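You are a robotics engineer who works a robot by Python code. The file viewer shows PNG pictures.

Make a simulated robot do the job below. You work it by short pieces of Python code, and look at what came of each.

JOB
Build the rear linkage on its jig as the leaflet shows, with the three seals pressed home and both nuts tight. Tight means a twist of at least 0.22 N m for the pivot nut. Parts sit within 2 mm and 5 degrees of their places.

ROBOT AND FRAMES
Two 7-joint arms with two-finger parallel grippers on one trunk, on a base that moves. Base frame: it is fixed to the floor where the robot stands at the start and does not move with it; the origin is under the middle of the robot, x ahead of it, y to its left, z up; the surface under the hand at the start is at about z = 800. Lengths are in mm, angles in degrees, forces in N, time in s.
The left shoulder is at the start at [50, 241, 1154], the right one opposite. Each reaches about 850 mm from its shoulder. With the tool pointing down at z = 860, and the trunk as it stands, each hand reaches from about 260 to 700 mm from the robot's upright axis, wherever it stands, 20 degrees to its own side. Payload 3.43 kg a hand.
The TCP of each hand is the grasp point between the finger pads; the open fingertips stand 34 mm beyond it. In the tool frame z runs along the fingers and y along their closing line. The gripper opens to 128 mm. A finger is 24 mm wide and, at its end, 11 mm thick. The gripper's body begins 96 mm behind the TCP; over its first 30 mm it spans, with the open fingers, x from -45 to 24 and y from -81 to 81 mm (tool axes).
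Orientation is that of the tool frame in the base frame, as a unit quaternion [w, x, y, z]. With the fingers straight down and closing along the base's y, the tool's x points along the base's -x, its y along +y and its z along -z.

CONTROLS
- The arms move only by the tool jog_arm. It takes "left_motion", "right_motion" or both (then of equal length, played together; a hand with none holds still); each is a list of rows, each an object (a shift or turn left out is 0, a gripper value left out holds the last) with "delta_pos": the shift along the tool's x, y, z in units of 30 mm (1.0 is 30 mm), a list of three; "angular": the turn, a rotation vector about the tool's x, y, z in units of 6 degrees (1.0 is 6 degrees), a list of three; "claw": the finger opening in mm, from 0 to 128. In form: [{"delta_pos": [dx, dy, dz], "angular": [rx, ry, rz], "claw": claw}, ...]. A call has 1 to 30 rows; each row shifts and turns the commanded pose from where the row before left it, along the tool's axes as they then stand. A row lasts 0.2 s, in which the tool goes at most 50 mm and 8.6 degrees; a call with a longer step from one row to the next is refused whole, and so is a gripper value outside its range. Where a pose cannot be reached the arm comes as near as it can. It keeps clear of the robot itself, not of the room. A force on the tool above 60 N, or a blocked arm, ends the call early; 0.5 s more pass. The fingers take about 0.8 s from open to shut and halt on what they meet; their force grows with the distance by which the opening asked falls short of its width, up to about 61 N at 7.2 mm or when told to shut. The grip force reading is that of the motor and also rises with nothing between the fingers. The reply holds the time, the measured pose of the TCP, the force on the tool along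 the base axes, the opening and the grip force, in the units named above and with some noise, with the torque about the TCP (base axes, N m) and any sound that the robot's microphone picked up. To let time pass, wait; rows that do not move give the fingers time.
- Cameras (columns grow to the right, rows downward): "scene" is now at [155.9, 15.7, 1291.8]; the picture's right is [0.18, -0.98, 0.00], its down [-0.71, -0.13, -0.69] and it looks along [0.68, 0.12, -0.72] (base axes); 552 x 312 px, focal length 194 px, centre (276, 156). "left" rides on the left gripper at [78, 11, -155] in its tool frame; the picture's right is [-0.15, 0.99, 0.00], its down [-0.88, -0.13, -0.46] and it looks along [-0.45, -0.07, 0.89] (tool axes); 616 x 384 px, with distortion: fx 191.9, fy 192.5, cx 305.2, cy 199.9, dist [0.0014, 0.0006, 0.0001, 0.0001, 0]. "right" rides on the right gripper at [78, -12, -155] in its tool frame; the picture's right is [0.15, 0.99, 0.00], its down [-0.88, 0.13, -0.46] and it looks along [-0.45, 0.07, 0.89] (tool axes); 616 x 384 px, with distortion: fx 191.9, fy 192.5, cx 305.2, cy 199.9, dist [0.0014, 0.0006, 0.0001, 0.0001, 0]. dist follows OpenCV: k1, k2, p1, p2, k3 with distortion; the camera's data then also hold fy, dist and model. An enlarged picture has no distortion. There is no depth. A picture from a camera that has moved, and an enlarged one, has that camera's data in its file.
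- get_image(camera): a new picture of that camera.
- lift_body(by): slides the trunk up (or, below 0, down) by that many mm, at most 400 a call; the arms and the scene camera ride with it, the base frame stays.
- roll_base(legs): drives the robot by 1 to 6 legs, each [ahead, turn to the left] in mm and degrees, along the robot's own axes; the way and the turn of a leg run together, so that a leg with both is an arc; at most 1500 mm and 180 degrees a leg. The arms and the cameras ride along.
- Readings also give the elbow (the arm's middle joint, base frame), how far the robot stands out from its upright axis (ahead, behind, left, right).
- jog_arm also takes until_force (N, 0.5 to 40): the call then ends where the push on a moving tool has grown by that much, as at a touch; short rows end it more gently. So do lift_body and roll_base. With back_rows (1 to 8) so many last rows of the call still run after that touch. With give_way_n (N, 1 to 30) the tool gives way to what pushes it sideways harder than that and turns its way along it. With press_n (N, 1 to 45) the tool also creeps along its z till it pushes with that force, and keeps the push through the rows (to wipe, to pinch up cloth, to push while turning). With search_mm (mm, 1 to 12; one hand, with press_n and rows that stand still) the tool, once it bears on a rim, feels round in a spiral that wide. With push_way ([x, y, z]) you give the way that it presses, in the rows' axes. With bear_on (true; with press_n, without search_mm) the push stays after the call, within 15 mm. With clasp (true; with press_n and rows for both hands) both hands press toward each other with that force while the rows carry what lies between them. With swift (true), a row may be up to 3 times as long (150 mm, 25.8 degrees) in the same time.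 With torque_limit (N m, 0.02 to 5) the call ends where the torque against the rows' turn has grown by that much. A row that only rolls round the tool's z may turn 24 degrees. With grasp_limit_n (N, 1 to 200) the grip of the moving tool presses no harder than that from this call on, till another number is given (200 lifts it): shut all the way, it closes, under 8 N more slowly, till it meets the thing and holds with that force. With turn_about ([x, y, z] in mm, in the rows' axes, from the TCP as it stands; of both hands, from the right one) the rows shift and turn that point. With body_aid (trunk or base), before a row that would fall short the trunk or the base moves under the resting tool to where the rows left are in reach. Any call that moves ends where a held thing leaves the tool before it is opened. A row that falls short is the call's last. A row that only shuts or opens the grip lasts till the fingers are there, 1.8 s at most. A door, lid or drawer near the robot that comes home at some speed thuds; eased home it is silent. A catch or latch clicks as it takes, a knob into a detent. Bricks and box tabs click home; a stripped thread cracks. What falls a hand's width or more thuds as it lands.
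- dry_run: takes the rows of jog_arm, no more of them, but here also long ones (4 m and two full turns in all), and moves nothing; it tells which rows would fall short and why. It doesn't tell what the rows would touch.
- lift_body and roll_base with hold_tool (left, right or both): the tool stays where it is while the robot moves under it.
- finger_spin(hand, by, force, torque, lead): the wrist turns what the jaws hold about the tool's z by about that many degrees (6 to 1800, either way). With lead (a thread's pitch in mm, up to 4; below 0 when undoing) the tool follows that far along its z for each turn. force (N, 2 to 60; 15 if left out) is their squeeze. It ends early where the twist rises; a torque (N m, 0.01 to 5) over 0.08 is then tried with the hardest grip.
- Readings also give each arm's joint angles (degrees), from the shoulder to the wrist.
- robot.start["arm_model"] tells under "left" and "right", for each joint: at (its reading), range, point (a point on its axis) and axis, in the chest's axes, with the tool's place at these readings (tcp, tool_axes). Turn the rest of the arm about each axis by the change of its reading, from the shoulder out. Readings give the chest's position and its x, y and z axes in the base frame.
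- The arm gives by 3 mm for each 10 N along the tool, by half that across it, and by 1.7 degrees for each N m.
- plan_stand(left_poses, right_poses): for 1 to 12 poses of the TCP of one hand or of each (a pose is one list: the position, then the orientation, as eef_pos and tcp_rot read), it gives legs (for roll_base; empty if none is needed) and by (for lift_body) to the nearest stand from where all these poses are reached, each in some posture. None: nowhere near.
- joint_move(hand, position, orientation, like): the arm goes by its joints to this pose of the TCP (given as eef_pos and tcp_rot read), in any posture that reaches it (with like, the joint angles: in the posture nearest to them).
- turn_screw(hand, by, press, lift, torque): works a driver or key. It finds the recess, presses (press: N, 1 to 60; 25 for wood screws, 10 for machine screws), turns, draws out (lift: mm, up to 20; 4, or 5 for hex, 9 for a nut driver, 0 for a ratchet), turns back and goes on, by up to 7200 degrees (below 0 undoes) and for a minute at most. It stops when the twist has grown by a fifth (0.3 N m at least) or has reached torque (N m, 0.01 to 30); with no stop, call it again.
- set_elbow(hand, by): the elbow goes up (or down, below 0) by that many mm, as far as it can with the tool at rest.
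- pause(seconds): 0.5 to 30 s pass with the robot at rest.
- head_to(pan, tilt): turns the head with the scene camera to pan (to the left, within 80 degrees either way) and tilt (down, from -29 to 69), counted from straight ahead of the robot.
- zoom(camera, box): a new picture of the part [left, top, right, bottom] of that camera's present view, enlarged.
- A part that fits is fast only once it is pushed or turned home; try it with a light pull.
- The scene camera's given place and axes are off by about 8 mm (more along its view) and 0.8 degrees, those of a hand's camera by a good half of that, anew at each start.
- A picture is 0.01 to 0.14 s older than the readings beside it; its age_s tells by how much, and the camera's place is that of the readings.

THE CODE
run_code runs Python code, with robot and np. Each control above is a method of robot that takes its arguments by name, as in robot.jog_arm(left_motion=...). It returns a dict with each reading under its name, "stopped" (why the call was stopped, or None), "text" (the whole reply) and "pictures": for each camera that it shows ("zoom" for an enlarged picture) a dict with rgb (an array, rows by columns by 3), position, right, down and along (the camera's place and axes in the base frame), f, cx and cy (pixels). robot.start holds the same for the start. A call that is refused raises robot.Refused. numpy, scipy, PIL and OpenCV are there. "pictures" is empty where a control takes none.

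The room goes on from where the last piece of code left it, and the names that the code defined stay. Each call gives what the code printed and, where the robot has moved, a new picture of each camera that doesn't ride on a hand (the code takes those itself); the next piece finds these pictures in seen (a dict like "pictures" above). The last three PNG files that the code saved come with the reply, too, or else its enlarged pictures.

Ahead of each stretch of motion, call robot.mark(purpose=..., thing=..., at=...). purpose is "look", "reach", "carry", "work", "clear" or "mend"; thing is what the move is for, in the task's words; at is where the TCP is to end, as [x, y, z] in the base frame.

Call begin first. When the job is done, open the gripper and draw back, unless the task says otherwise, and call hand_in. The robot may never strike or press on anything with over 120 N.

Request:
begin()

```text
The code runs in /workdir/runs/start0.
time: 0.0
left_eef_pos: [347.0, 136.6, 1143.1]
left_tcp_rot: [0.0, 0.001, 1.0, 0.0]
left_wrist_force: [0.4, -0.8, 0.3]
left_torque: [0.02, 0.0, -0.01]
left_width: 128.0
left_grasp_force: 0.1
left_joint angles: [117.0, 36.6, -77.7, 108.8, 121.2, -108.2, 79.8]
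left_elbow: [280.7, 410.3, 1277.9]
right_eef_pos: [347.9, -130.9, 1093.7]
right_tcp_rot: [0.0, 0.0, 1.0, 0.001]
right_wrist_force: [0.2, -0.3, 0.8]
right_torque: [0.0, -0.05, -0.04]
right_width: 128.0
right_grasp_force: 0.0
right_joint angles: [97.0, 33.6, -62.7, 114.4, -70.3, 115.2, -93.3]
right_elbow: [314.6, -399.2, 1193.9]
trunk travel left (down, up): [-325.0, 76.0]
robot x, y, heading: [-2.0, -1.3, 0.1]
stands out: [394.0, 280.0, 473.0, 466.0]
chest position: [0.6, 0.5, 1155.2]
chest axes: [[1.0, 0.0, 0.0], [0.0, 1.0, 0.0], [0.0, 0.0, 1.0]]
head pan, tilt: [10.3, 46.5]
at 0 s; pictures: scene
```

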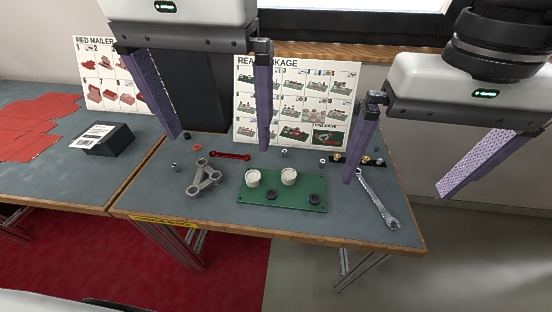

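```python
from PIL import Image
import json
def save(p,name,scale=1):
    im=Image.fromarray(np.asarray(p['rgb']).astype('uint8'))
    if scale!=1: im=im.resize((int(im.width*scale),int(im.height*scale)),Image.LANCZOS)
    im.save(name); return im
print(robot.start.keys())
print({k:(v if k!='rgb' else np.shape(v)) for k,v in robot.start['pictures']['scene'].items()})
print(robot.start['arm_model'])
z=robot.zoom(camera='scene',box=[228,50,368,155]); print(z['text']); save(z['pictures']['zoom'],'a.png')
print(z['pictures']['zoom']['rgb'].shape)
z=robot.zoom(camera='scene',box=[160,120,410,245]); save(z['pictures']['zoom'],'b.png')
```

```text
dict_keys(['stopped', 'text', 'time', 'left_eef_pos', 'left_tcp_rot', 'left_wrist_force', 'left_torque', 'left_width', 'left_grasp_force', 'left_joint angles', 'left_elbow', 'right_eef_pos', 'right_tcp_rot', 'right_wrist_force', 'right_torque', 'right_width', 'right_grasp_force', 'right_joint angles', 'right_elbow', 'trunk travel left (down, up)', 'robot x, y, heading', 'stands out', 'chest position', 'chest axes', 'head pan, tilt', 'pictures', 'arm_model'])
{'position': array([ 155.9,   15.7, 1291.8]), 'right': array([ 0.1796, -0.9837,  0.    ]), 'down': array([-0.713 , -0.1302, -0.6889]), 'along': array([ 0.6777,  0.1238, -0.7248]), 'f': 193.6, 'cx': 276.0, 'cy': 156.0, 'age_s': 0.115, 'rgb': (312, 552, 3)}
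{'left': {'at': [117.01, 36.57, -77.71, 108.83, 121.17, -108.18, 79.79], 'range': [[-66.0, 170.0], [-23.0, 147.0], [-147.0, 147.0], [2.0, 144.0], [-164.0, 164.0], [-115.0, 115.0], [-172.0, 172.0]], 'point': [[50.0, 176.8, 0.0], [50.0, 241.2, 0.0], [116.5, 296.6, 33.9], [280.2, 410.2, 122.2], [312.7, 326.6, 161.9], [347.1, 135.9, 225.6], [347.1, 135.9, 170.6]], 'axis': [[0.0, -1.0, 0.0], [-0.4542, 0.0, 0.8909], [-0.7155, -0.5958, -0.3648], [0.5568, -0.1709, -0.8129], [-0.1685, 0.935, -0.312], [-0.9841, -0.1774, 0.0], [0.0, 0.0001, 1.0]], 'slides': [False, False, False, False, False, False, False], 'tcp': [347.1, 135.9, -10.4], 'tool_axes': [[-1.0, -0.0001, 0.0], [-0.0001, 1.0, -0.0001], [0.0, -0.0001, -1.0]]}, 'right': {'at': [96.99, 33.57, -62.73, 114.42, -70.31, 115.16, -93.29], 'range': [[-66.0, 170.0], [-23.0, 147.0], [-147.0, 147.0], [2.0, 144.0], [-164.0, 164.0], [-115.0, 115.0], [-172.0, 172.0]], 'point': [[50.0, -176.7, 0.0], [50.0, -241.1, 0.0], [126.9, -292.6, 9.4], [315.0, -397.7, 41.7], [338.6, -315.0, 88.8], [349.1, -130.8, 175.8], [349.1, -130.7, 120.8]], 'axis': [[0.0, -1.0, 0.0], [0.1217, 0.0, -0.9926], [0.827, -0.5529, 0.1014], [-0.3596, -0.3818, 0.8514], [0.0515, 0.9029, 0.4267], [-0.9984, 0.0571, -0.0003], [0.0004, 0.0016, -1.0]], 'slides': [False, False, False, False, False, False, False], 'tcp': [349.2, -130.4, -60.2], 'tool_axes': [[-1.0, -0.0002, -0.0004], [-0.0002, 1.0, 0.0016], [0.0004, 0.0016, -1.0]]}}
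2.97 times; it has an f, cx and cy of its own
(312, 552, 3)
at 0 s; pictures: a.png, b.png
```

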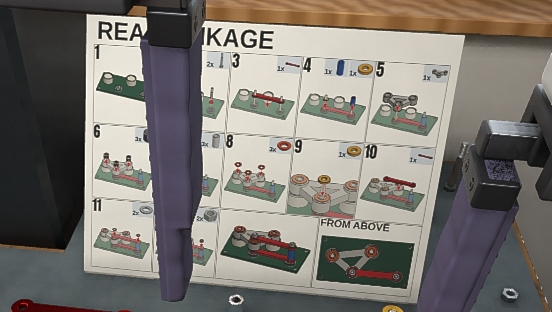

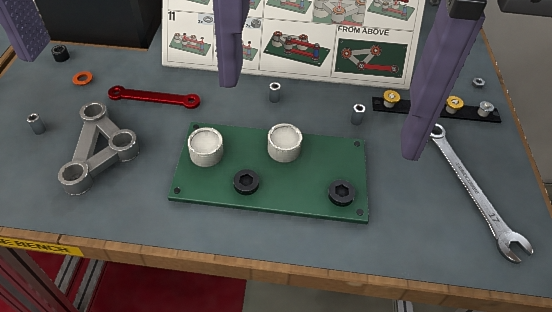

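```python
L=robot.get_image(camera='left'); R=robot.get_image(camera='right')
print(L['text']);print(R['text'])
print({k:(v if k!='rgb' else np.shape(v)) for k,v in L['pictures']['left'].items()})
print({k:(v if k!='rgb' else np.shape(v)) for k,v in R['pictures']['right'].items()})
save(L['pictures']['left'],'a.png',2);save(R['pictures']['right'],'b.png',2)
```

```text
taken
taken
{'position': array([ 269.3,  147.1, 1298.9]), 'right': array([1.475e-01, 9.890e-01, 1.000e-04]), 'down': array([ 0.8814, -0.1315,  0.4538]), 'along': array([ 0.4489, -0.0668, -0.8911]), 'f': 191.9, 'cx': 305.2, 'cy': 199.9, 'fy': 192.5, 'dist': array([0.0014, 0.0006, 0.0001, 0.0001, 0.    ]), 'model': 'radial', 'age_s': 0.094, 'rgb': (384, 616, 3)}
{'position': array([ 273.1, -141.9, 1248.9]), 'right': array([-1.488e-01,  9.889e-01, -2.000e-04]), 'down': array([0.8799, 0.1325, 0.4563]), 'along': array([ 0.4512,  0.0678, -0.8898]), 'f': 191.9, 'cx': 305.2, 'cy': 199.9, 'fy': 192.5, 'dist': array([0.0014, 0.0006, 0.0001, 0.0001, 0.    ]), 'model': 'radial', 'age_s': 0.094, 'rgb': (384, 616, 3)}
at 0 s; pictures: a.png, b.png
```

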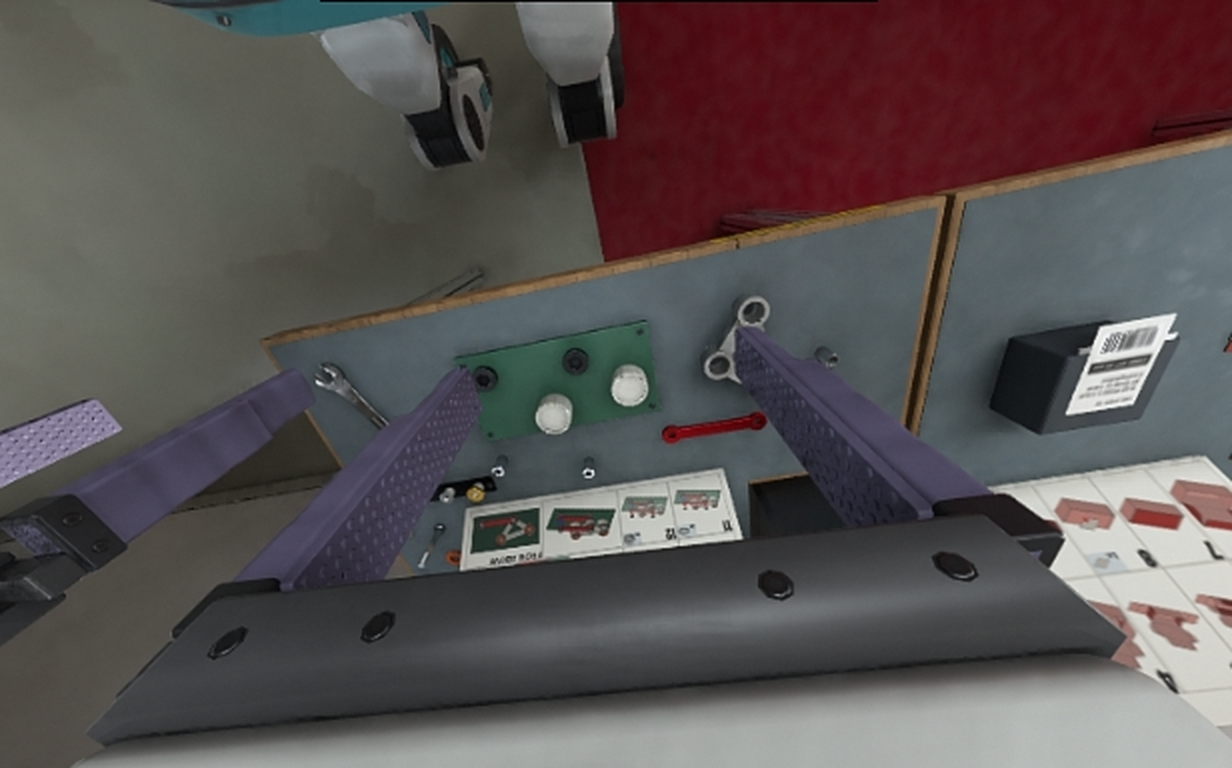

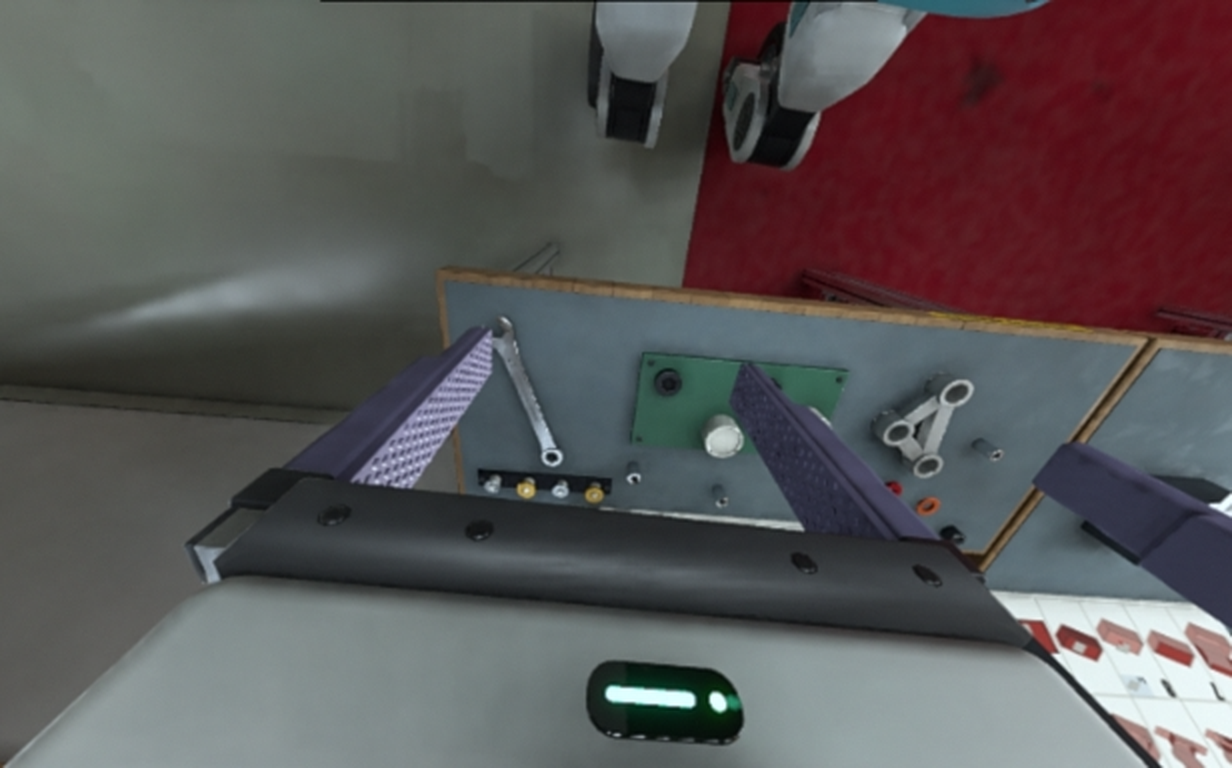

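```python
def zm(cam,box):
    return robot.zoom(camera=cam,box=[float(b) for b in box])['pictures']['zoom']
def mosaic(ps,name,cols=2,scale=1):
    ims=[np.asarray(p['rgb']) if isinstance(p,dict) else np.asarray(p) for p in ps]
    h=max(i.shape[0] for i in ims); w=max(i.shape[1] for i in ims)
    rows=(len(ims)+cols-1)//cols
    M=np.zeros((rows*h,cols*w,3),'uint8')
    for k,i in enumerate(ims):
        M[(k//cols)*h:(k//cols)*h+i.shape[0],(k%cols)*w:(k%cols)*w+i.shape[1]]=i
    im=Image.fromarray(M)
    if scale!=1: im=im.resize((int(im.width*scale),int(im.height*scale)),Image.LANCZOS)
    im.save(name)
ps=[zm('scene',[x,y,x+70,y+39.5]) for y in (62,88,112) for x in (230,294)]
mosaic(ps[:2],'a.png',2,1.6);mosaic(ps[2:4],'b.png',2,1.6);mosaic(ps[4:],'c.png',2,1.6)
```

```text
at 0 s; pictures: a.png, b.png, c.png
```

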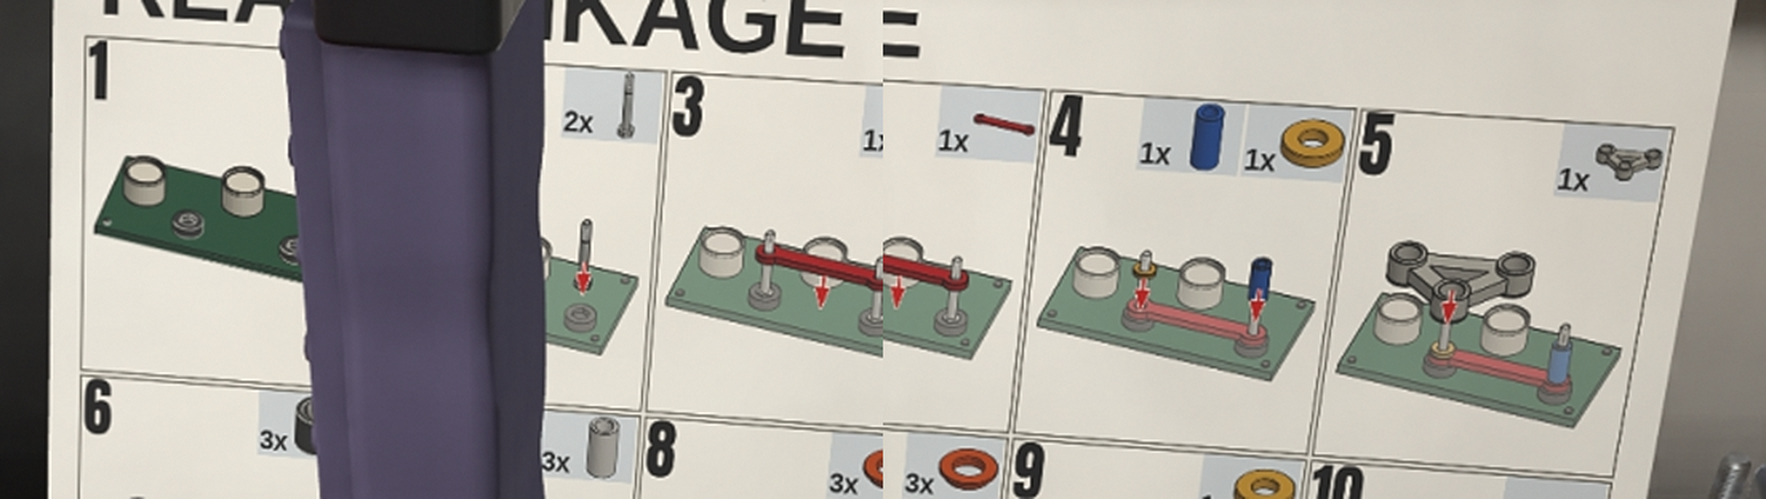

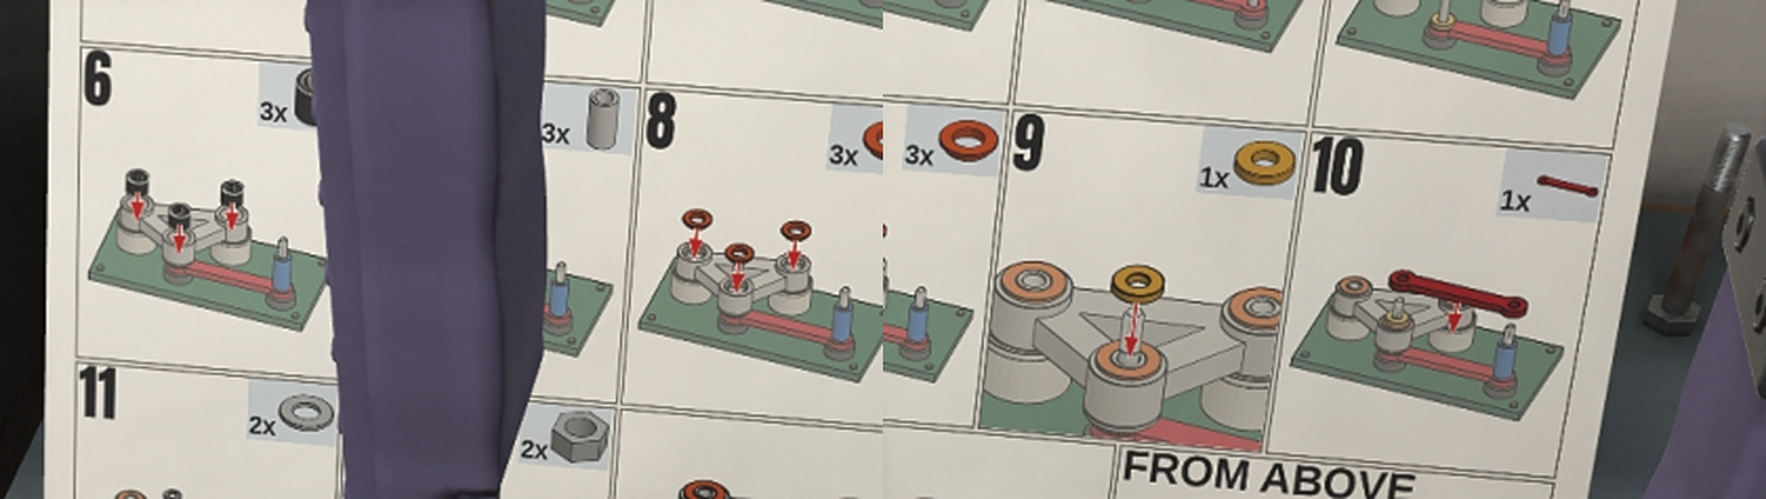

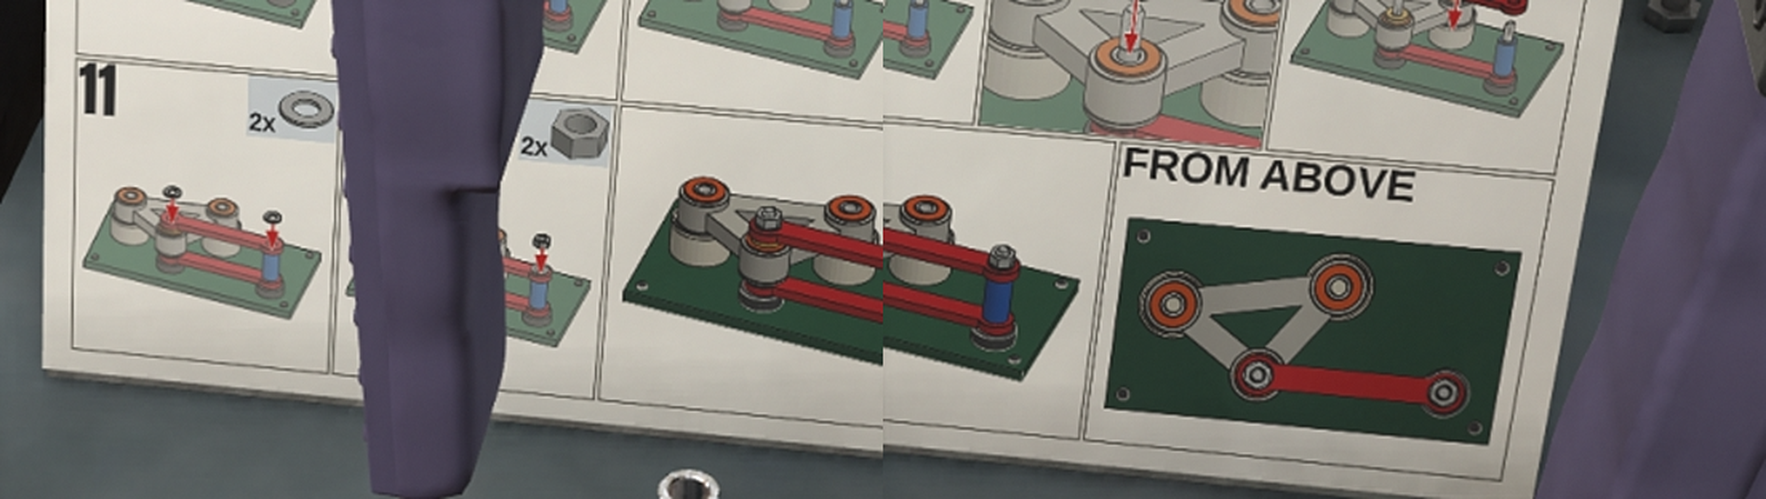

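```python
ps=[zm('scene',b) for b in ([150,115,242,167],[150,155,242,207],[236,163,328,215],[310,130,402,182],[330,175,422,227],[340,100,432,152])]
mosaic(ps[:2],'a.png',2,1.6);mosaic(ps[2:4],'b.png',2,1.6);mosaic(ps[4:],'c.png',2,1.6)
```

```text
at 0 s; pictures: a.png, b.png, c.png
```

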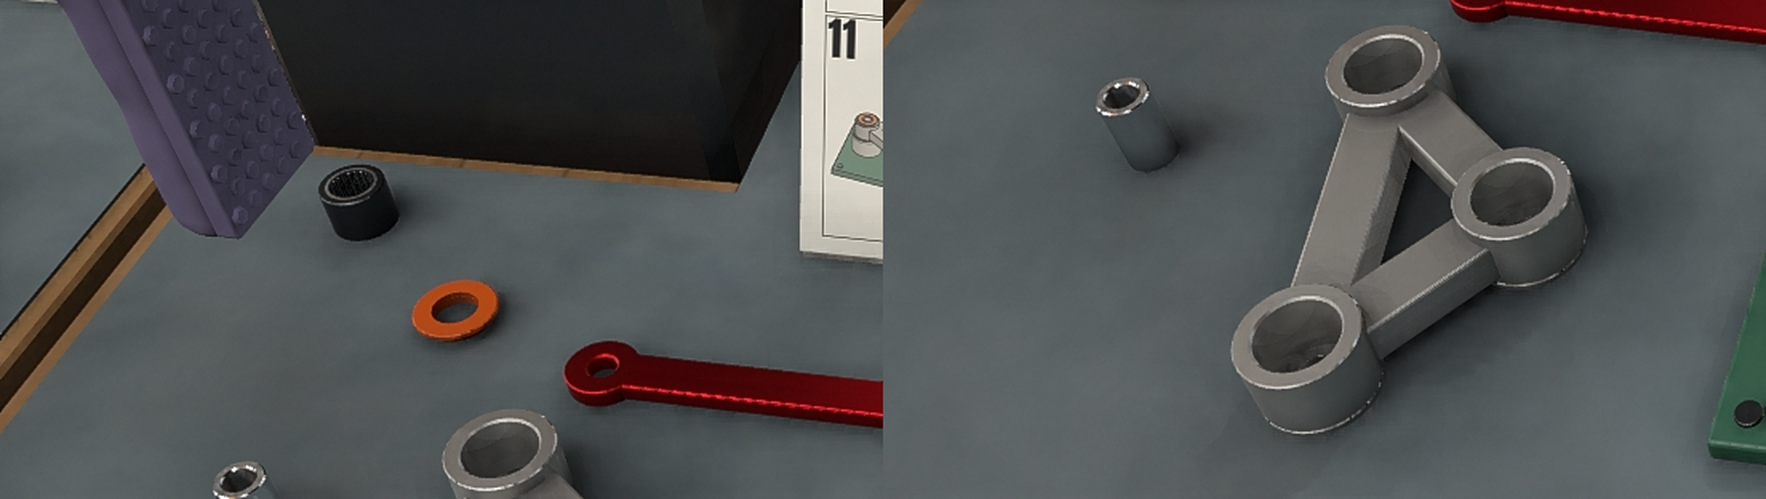

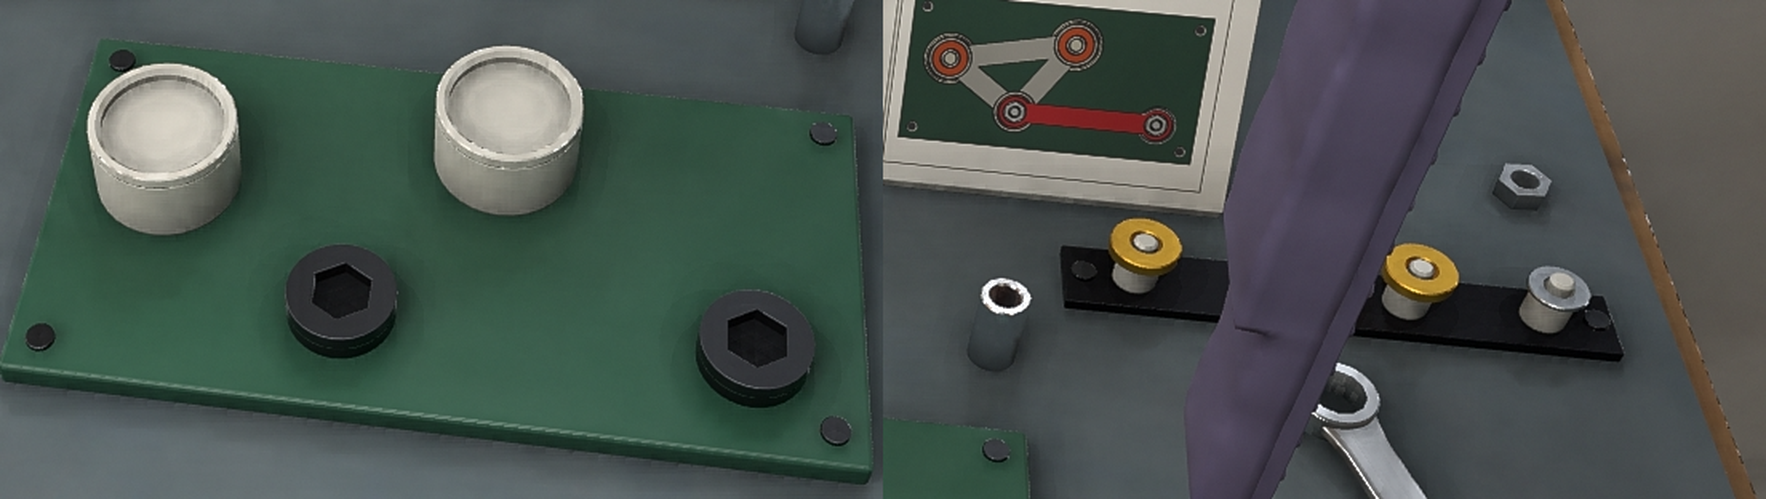

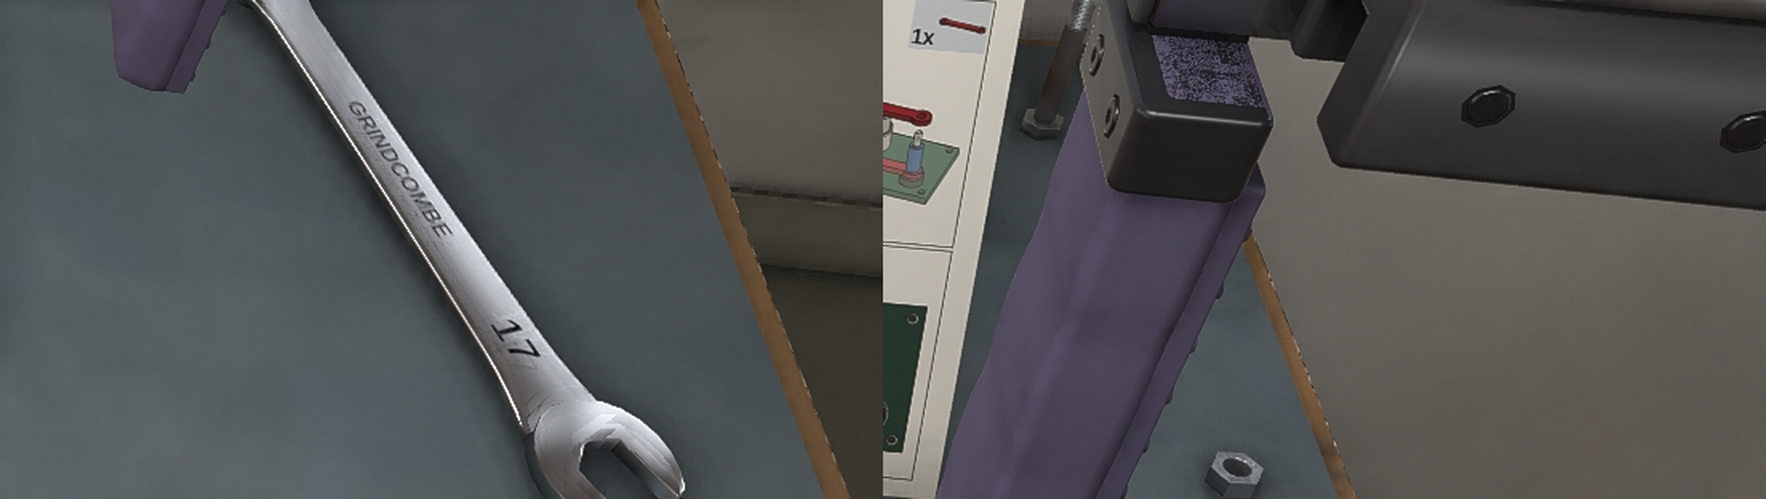

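```python
def up(p): return np.asarray(p['rgb'])[::-1,::-1]
ps=[zm('left',b) for b in ([180,215,283,295],[260,200,400,287])]
print(ps[0]['rgb'].shape, {k:v for k,v in ps[0].items() if k!='rgb'})
mosaic([up(p) for p in ps],'a.png',2,1.5)
ps=[zm('right',b) for b in ([220,200,340,275],[410,200,530,290])]
mosaic([up(p) for p in ps],'b.png',2,1.5)
save(robot.get_image(camera='scene')['pictures']['scene'],'c.png',3)
```

```text
(385, 616, 3) {'position': array([ 269.3,  147.1, 1298.9]), 'right': array([1.475e-01, 9.890e-01, 1.000e-04]), 'down': array([ 0.8814, -0.1315,  0.4538]), 'along': array([ 0.4489, -0.0668, -0.8911]), 'f': 927.1, 'cx': 663.7, 'cy': -72.8, 'age_s': 0.094}
at 0 s; pictures: a.png, b.png, c.png
```

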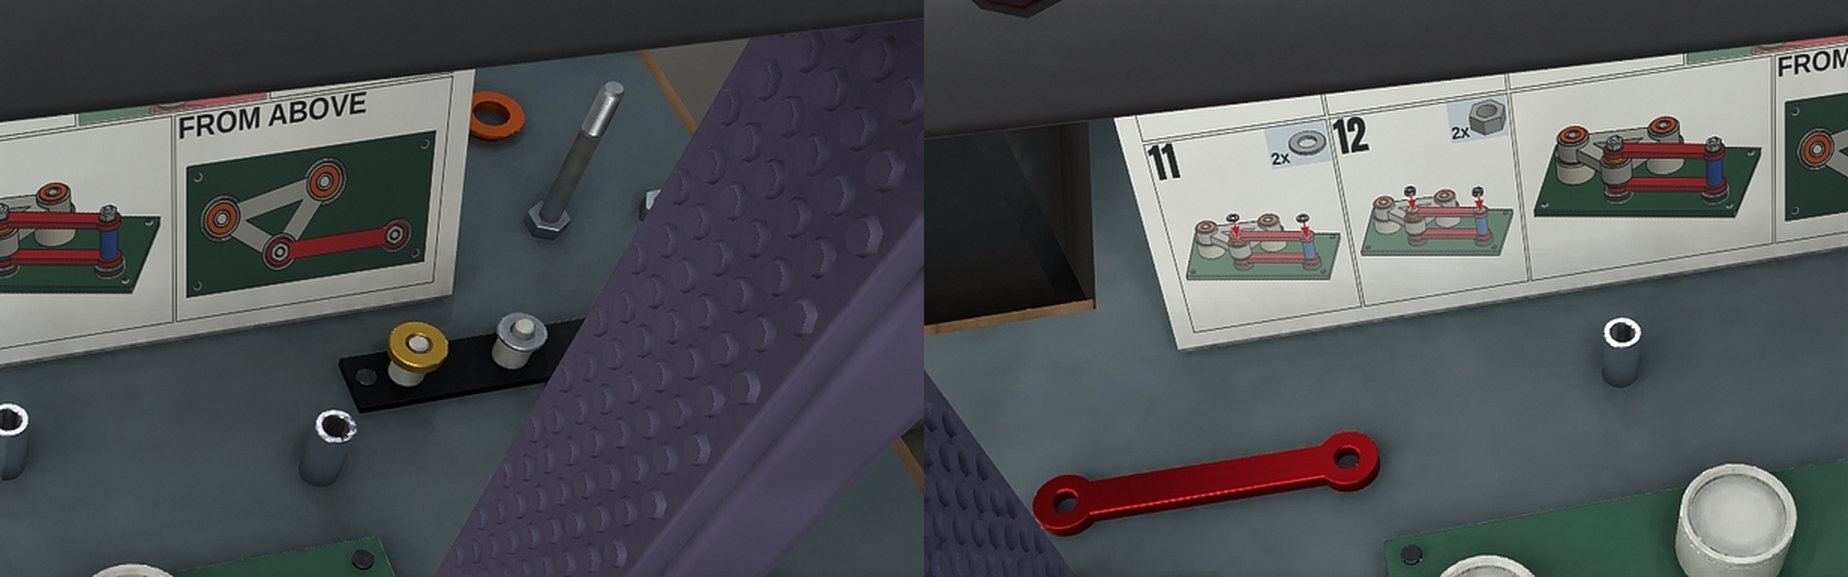

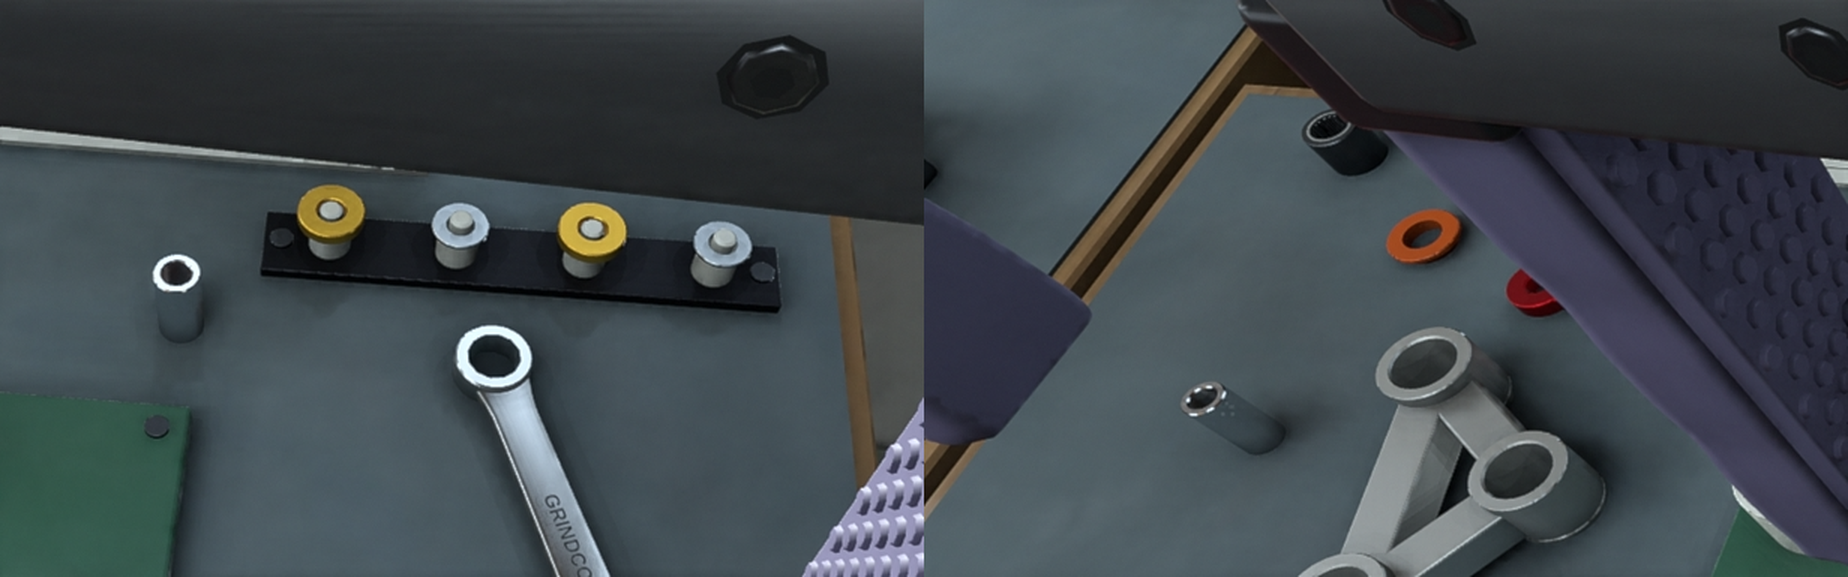

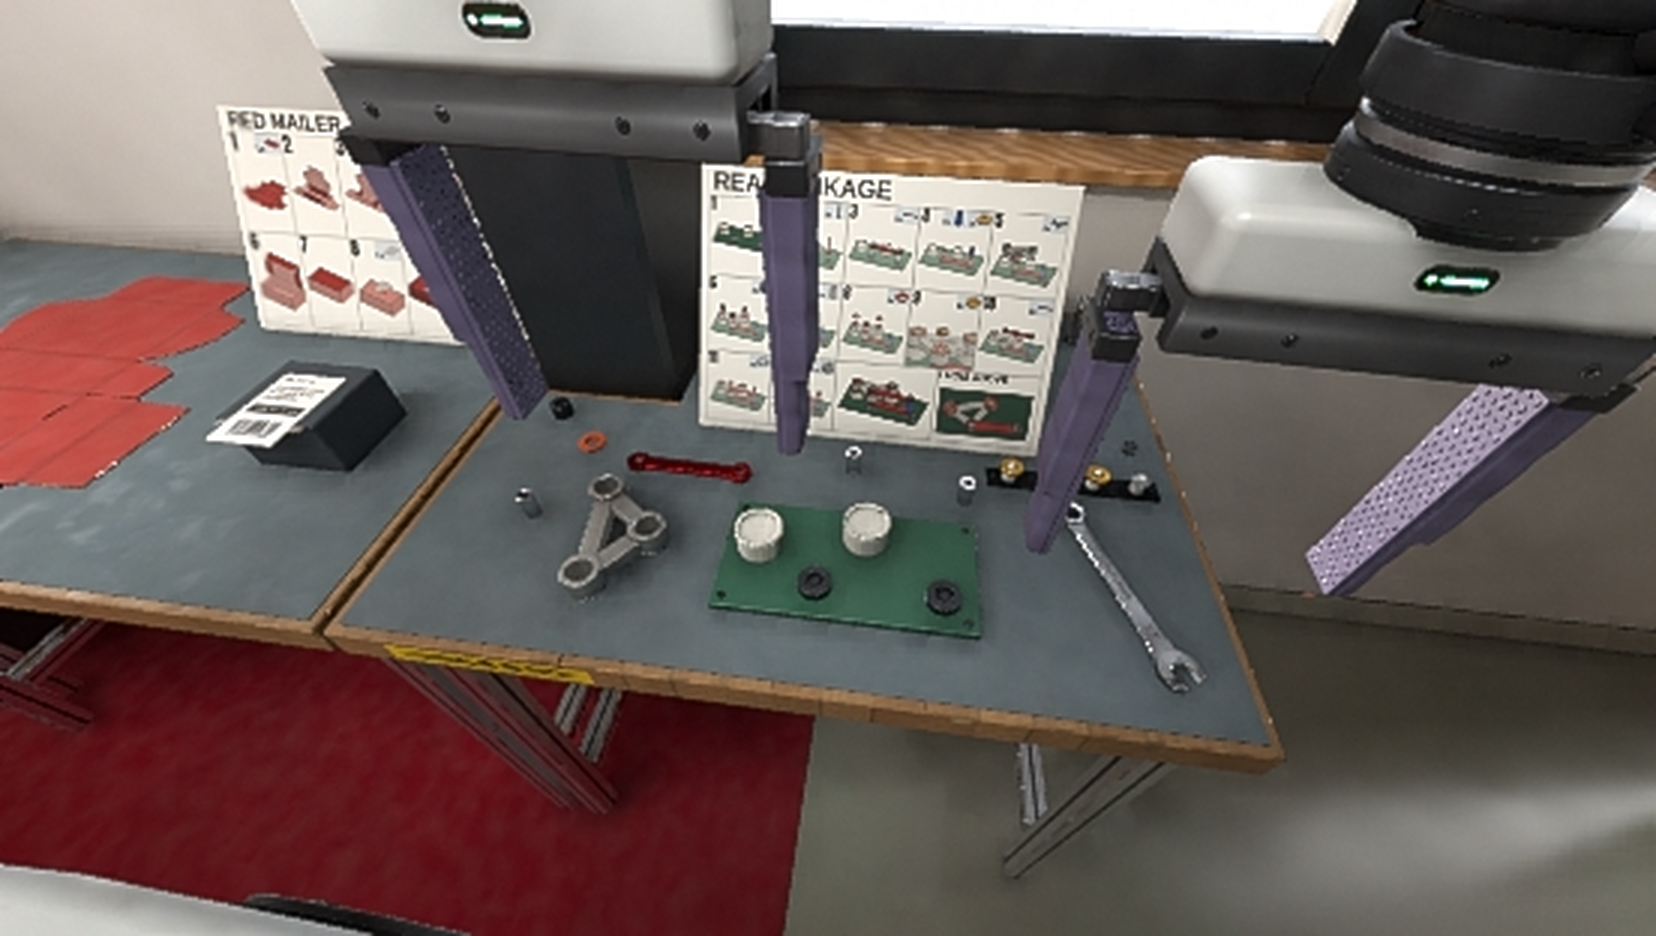

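```python
import cv2
from scipy.spatial.transform import Rotation as Rot
np.set_printoptions(precision=2,suppress=True,linewidth=160)
def ray(p,u,v):
    fy=p.get('fy',p['f'])
    x=(u-p['cx'])/p['f']; y=(v-p['cy'])/fy
    d=np.array(p['along'])+x*np.array(p['right'])+y*np.array(p['down'])
    return np.array(p['position'],float),d/np.linalg.norm(d)
def hit(p,u,v,z):
    o,d=ray(p,u,v); return o+d*(z-o[2])/d[2]
def proj(p,X):
    X=np.asarray(X,float)-np.array(p['position'])
    zz=X@np.array(p['along'])
    return np.stack([p['cx']+p['f']*(X@np.array(p['right']))/zz, p['cy']+p.get('fy',p['f'])*(X@np.array(p['down']))/zz],-1)
def tri(rays):
    A=np.zeros((3,3));b=np.zeros(3)
    for o,d in rays:
        M=np.eye(3)-np.outer(d,d);A+=M;b+=M@o
    X=np.linalg.solve(A,b)
    return X,[float(np.linalg.norm((np.eye(3)-np.outer(d,d))@(X-o))) for o,d in rays]
S0=robot.start['pictures']['scene']; L0=L['pictures']['left']; R0=R['pictures']['right']
for n,(u,v) in dict(fl=(340,625),fr=(1280,745),rl=(500,395),rm=(683,402),leafL=(698,425),leafR=(1033,455),jigFL=(710,605),jigFR=(980,635),jigRR=(977,522),jigRL=(735,503),bear=(563,412),seal=(592,441),link1=(637,463),link2=(741,472),sl1=(531,512),sl2=(853,468),sl3=(966,500),nut=(1130,450),bolt=(1068,340),rightedge=(1139,385),sp1=(1075,515),sp2=(1180,675)).items():
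    print(n,hit(S0,u/3,v/3,800))
print('left cam')
for n,(u,v) in dict(seal=(452,558),bolt=(438,528),leafR=(467,505),leafL=(725,470),fr=(265,340),fl=(945,197)).items(): print(n,hit(L0,u/2,v/2,800))
print(tri([ray(S0,1083/3,186/3),ray(S0,1083/3,186/3)][:1]+[ (hit(S0,1033/3,455/3,800),np.array([0.2,0,0.98]))]))
```

```text
fl [336.24 509.72 800.  ]
fr [ 378.8  -312.92  800.  ]
rl [669.03 551.8  800.  ]
rm [698.95 307.94 800.  ]
leafL [659.74 273.81 800.  ]
leafR [ 680.75 -137.16  800.  ]
jigFL [418.08 178.07 800.  ]
jigFR [432.84 -75.47 800.  ]
jigRR [565.8 -72.  800. ]
jigRL [544.8 191.2 800. ]
bear [652.27 452.83 800.  ]
seal [608.72 391.64 800.  ]
link1 [583.33 322.48 800.  ]
link2 [591.3  197.88 800.  ]
sl1 [492.53 406.21 800.  ]
sl2 [620.99  70.97 800.  ]
sl3 [595.04 -59.8  800.  ]
nut [ 710.44 -252.53  800.  ]
bolt [ 936.16 -202.31  800.  ]
rightedge [ 843.53 -286.07  800.  ]
sp1 [ 594.67 -176.52  800.  ]
sp2 [ 425.76 -247.24  800.  ]
left cam
seal [ 800.43 -227.43  800.  ]
bolt [ 725.12 -226.95  800.  ]
leafR [ 682.02 -160.03  800.  ]
leafL [672.74 273.34 800.  ]
fr [ 362.29 -338.7   800.  ]
fl [319.28 528.84 800.  ]
(array([ 741.19, -125.97, 1084.41]), [11.43840768180691, 11.438407681806959])
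at 0 s; pictures: none, as the robot has not moved
```

```python
import time, pickle
SZ={'scene':(552,312),'left':(616,384),'right':(616,384)}
def hires(cam,box,k=6):
    W,H=SZ[cam]; tw,th=W/k,H/k
    x0,y0,x1,y1=box
    nx=max(1,int(np.ceil((x1-x0-2)/(tw-2)-1e-6))); ny=max(1,int(np.ceil((y1-y0-2)/(th-2)-1e-6)))
    xs=np.linspace(x0,max(x0,x1-tw),nx); ys=np.linspace(y0,max(y0,y1-th),ny)
    xs=np.clip(xs,0,W-tw); ys=np.clip(ys,0,H-th)
    tiles=[zm(cam,[x,y,x+tw,y+th]) for y in ys for x in xs]
    f=tiles[0]['f']
    cx=max(t['cx']*f/t['f'] for t in tiles); cy=max(t['cy']*f/t['f'] for t in tiles)
    Wd=int(max(cx+(t['rgb'].shape[1]-t['cx'])*f/t['f'] for t in tiles)); Hd=int(max(cy+(t['rgb'].shape[0]-t['cy'])*f/t['f'] for t in tiles))
    acc=np.zeros((Hd,Wd,3),np.float32); w=np.zeros((Hd,Wd),np.float32)
    for t in tiles:
        s=f/t['f']; A=np.array([[s,0,cx-s*t['cx']+0.5*(s-1)],[0,s,cy-s*t['cy']+0.5*(s-1)]])
        h_,w_=t['rgb'].shape[:2]
        m=np.minimum(np.minimum(np.arange(h_),np.arange(h_)[::-1])[:,None],np.minimum(np.arange(w_),np.arange(w_)[::-1])[None,:]).clip(0,10).astype(np.float32)+0.01
        mm=cv2.warpAffine(m,A,(Wd,Hd),flags=cv2.INTER_LINEAR)
        acc+=cv2.warpAffine(t['rgb'].astype(np.float32),A,(Wd,Hd),flags=cv2.INTER_CUBIC,borderMode=cv2.BORDER_REPLICATE)*mm[...,None]; w+=mm
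    out={kk:tiles[0][kk] for kk in ('position','right','down','along')}
    for kk in out: out[kk]=np.mean([t[kk] for t in tiles],0)
    out.update(rgb=(acc/np.maximum(w,1e-6)[...,None]).clip(0,255).astype('uint8'),f=f,cx=cx,cy=cy,cam=cam)
    out['spread']=np.std([t['position'] for t in tiles],0)
    return out
t0=time.time()
HS0=hires('scene',[150,50,425,250]); print(time.time()-t0,HS0['rgb'].shape,HS0['f'],HS0['spread'])
HL0=hires('left',[130,130,450,290]); print(time.time()-t0,HL0['rgb'].shape,HL0['f'],HL0['spread'])
HR0=hires('right',[210,150,510,280]); print(time.time()-t0,HR0['rgb'].shape,HR0['f'],HR0['spread'])
save(HS0,'a.png');save(HL0,'b.png');save(HR0,'c.png')
```

```text
11.851166725158691 (1200, 1650, 3) 1161.7 [0. 0. 0.]
23.806114196777344 (961, 1921, 3) 1153.9 [0. 0. 0.]
33.33123803138733 (779, 1795, 3) 1151.1 [0. 0. 0.]
at 0 s; pictures: a.png, b.png, c.png
```

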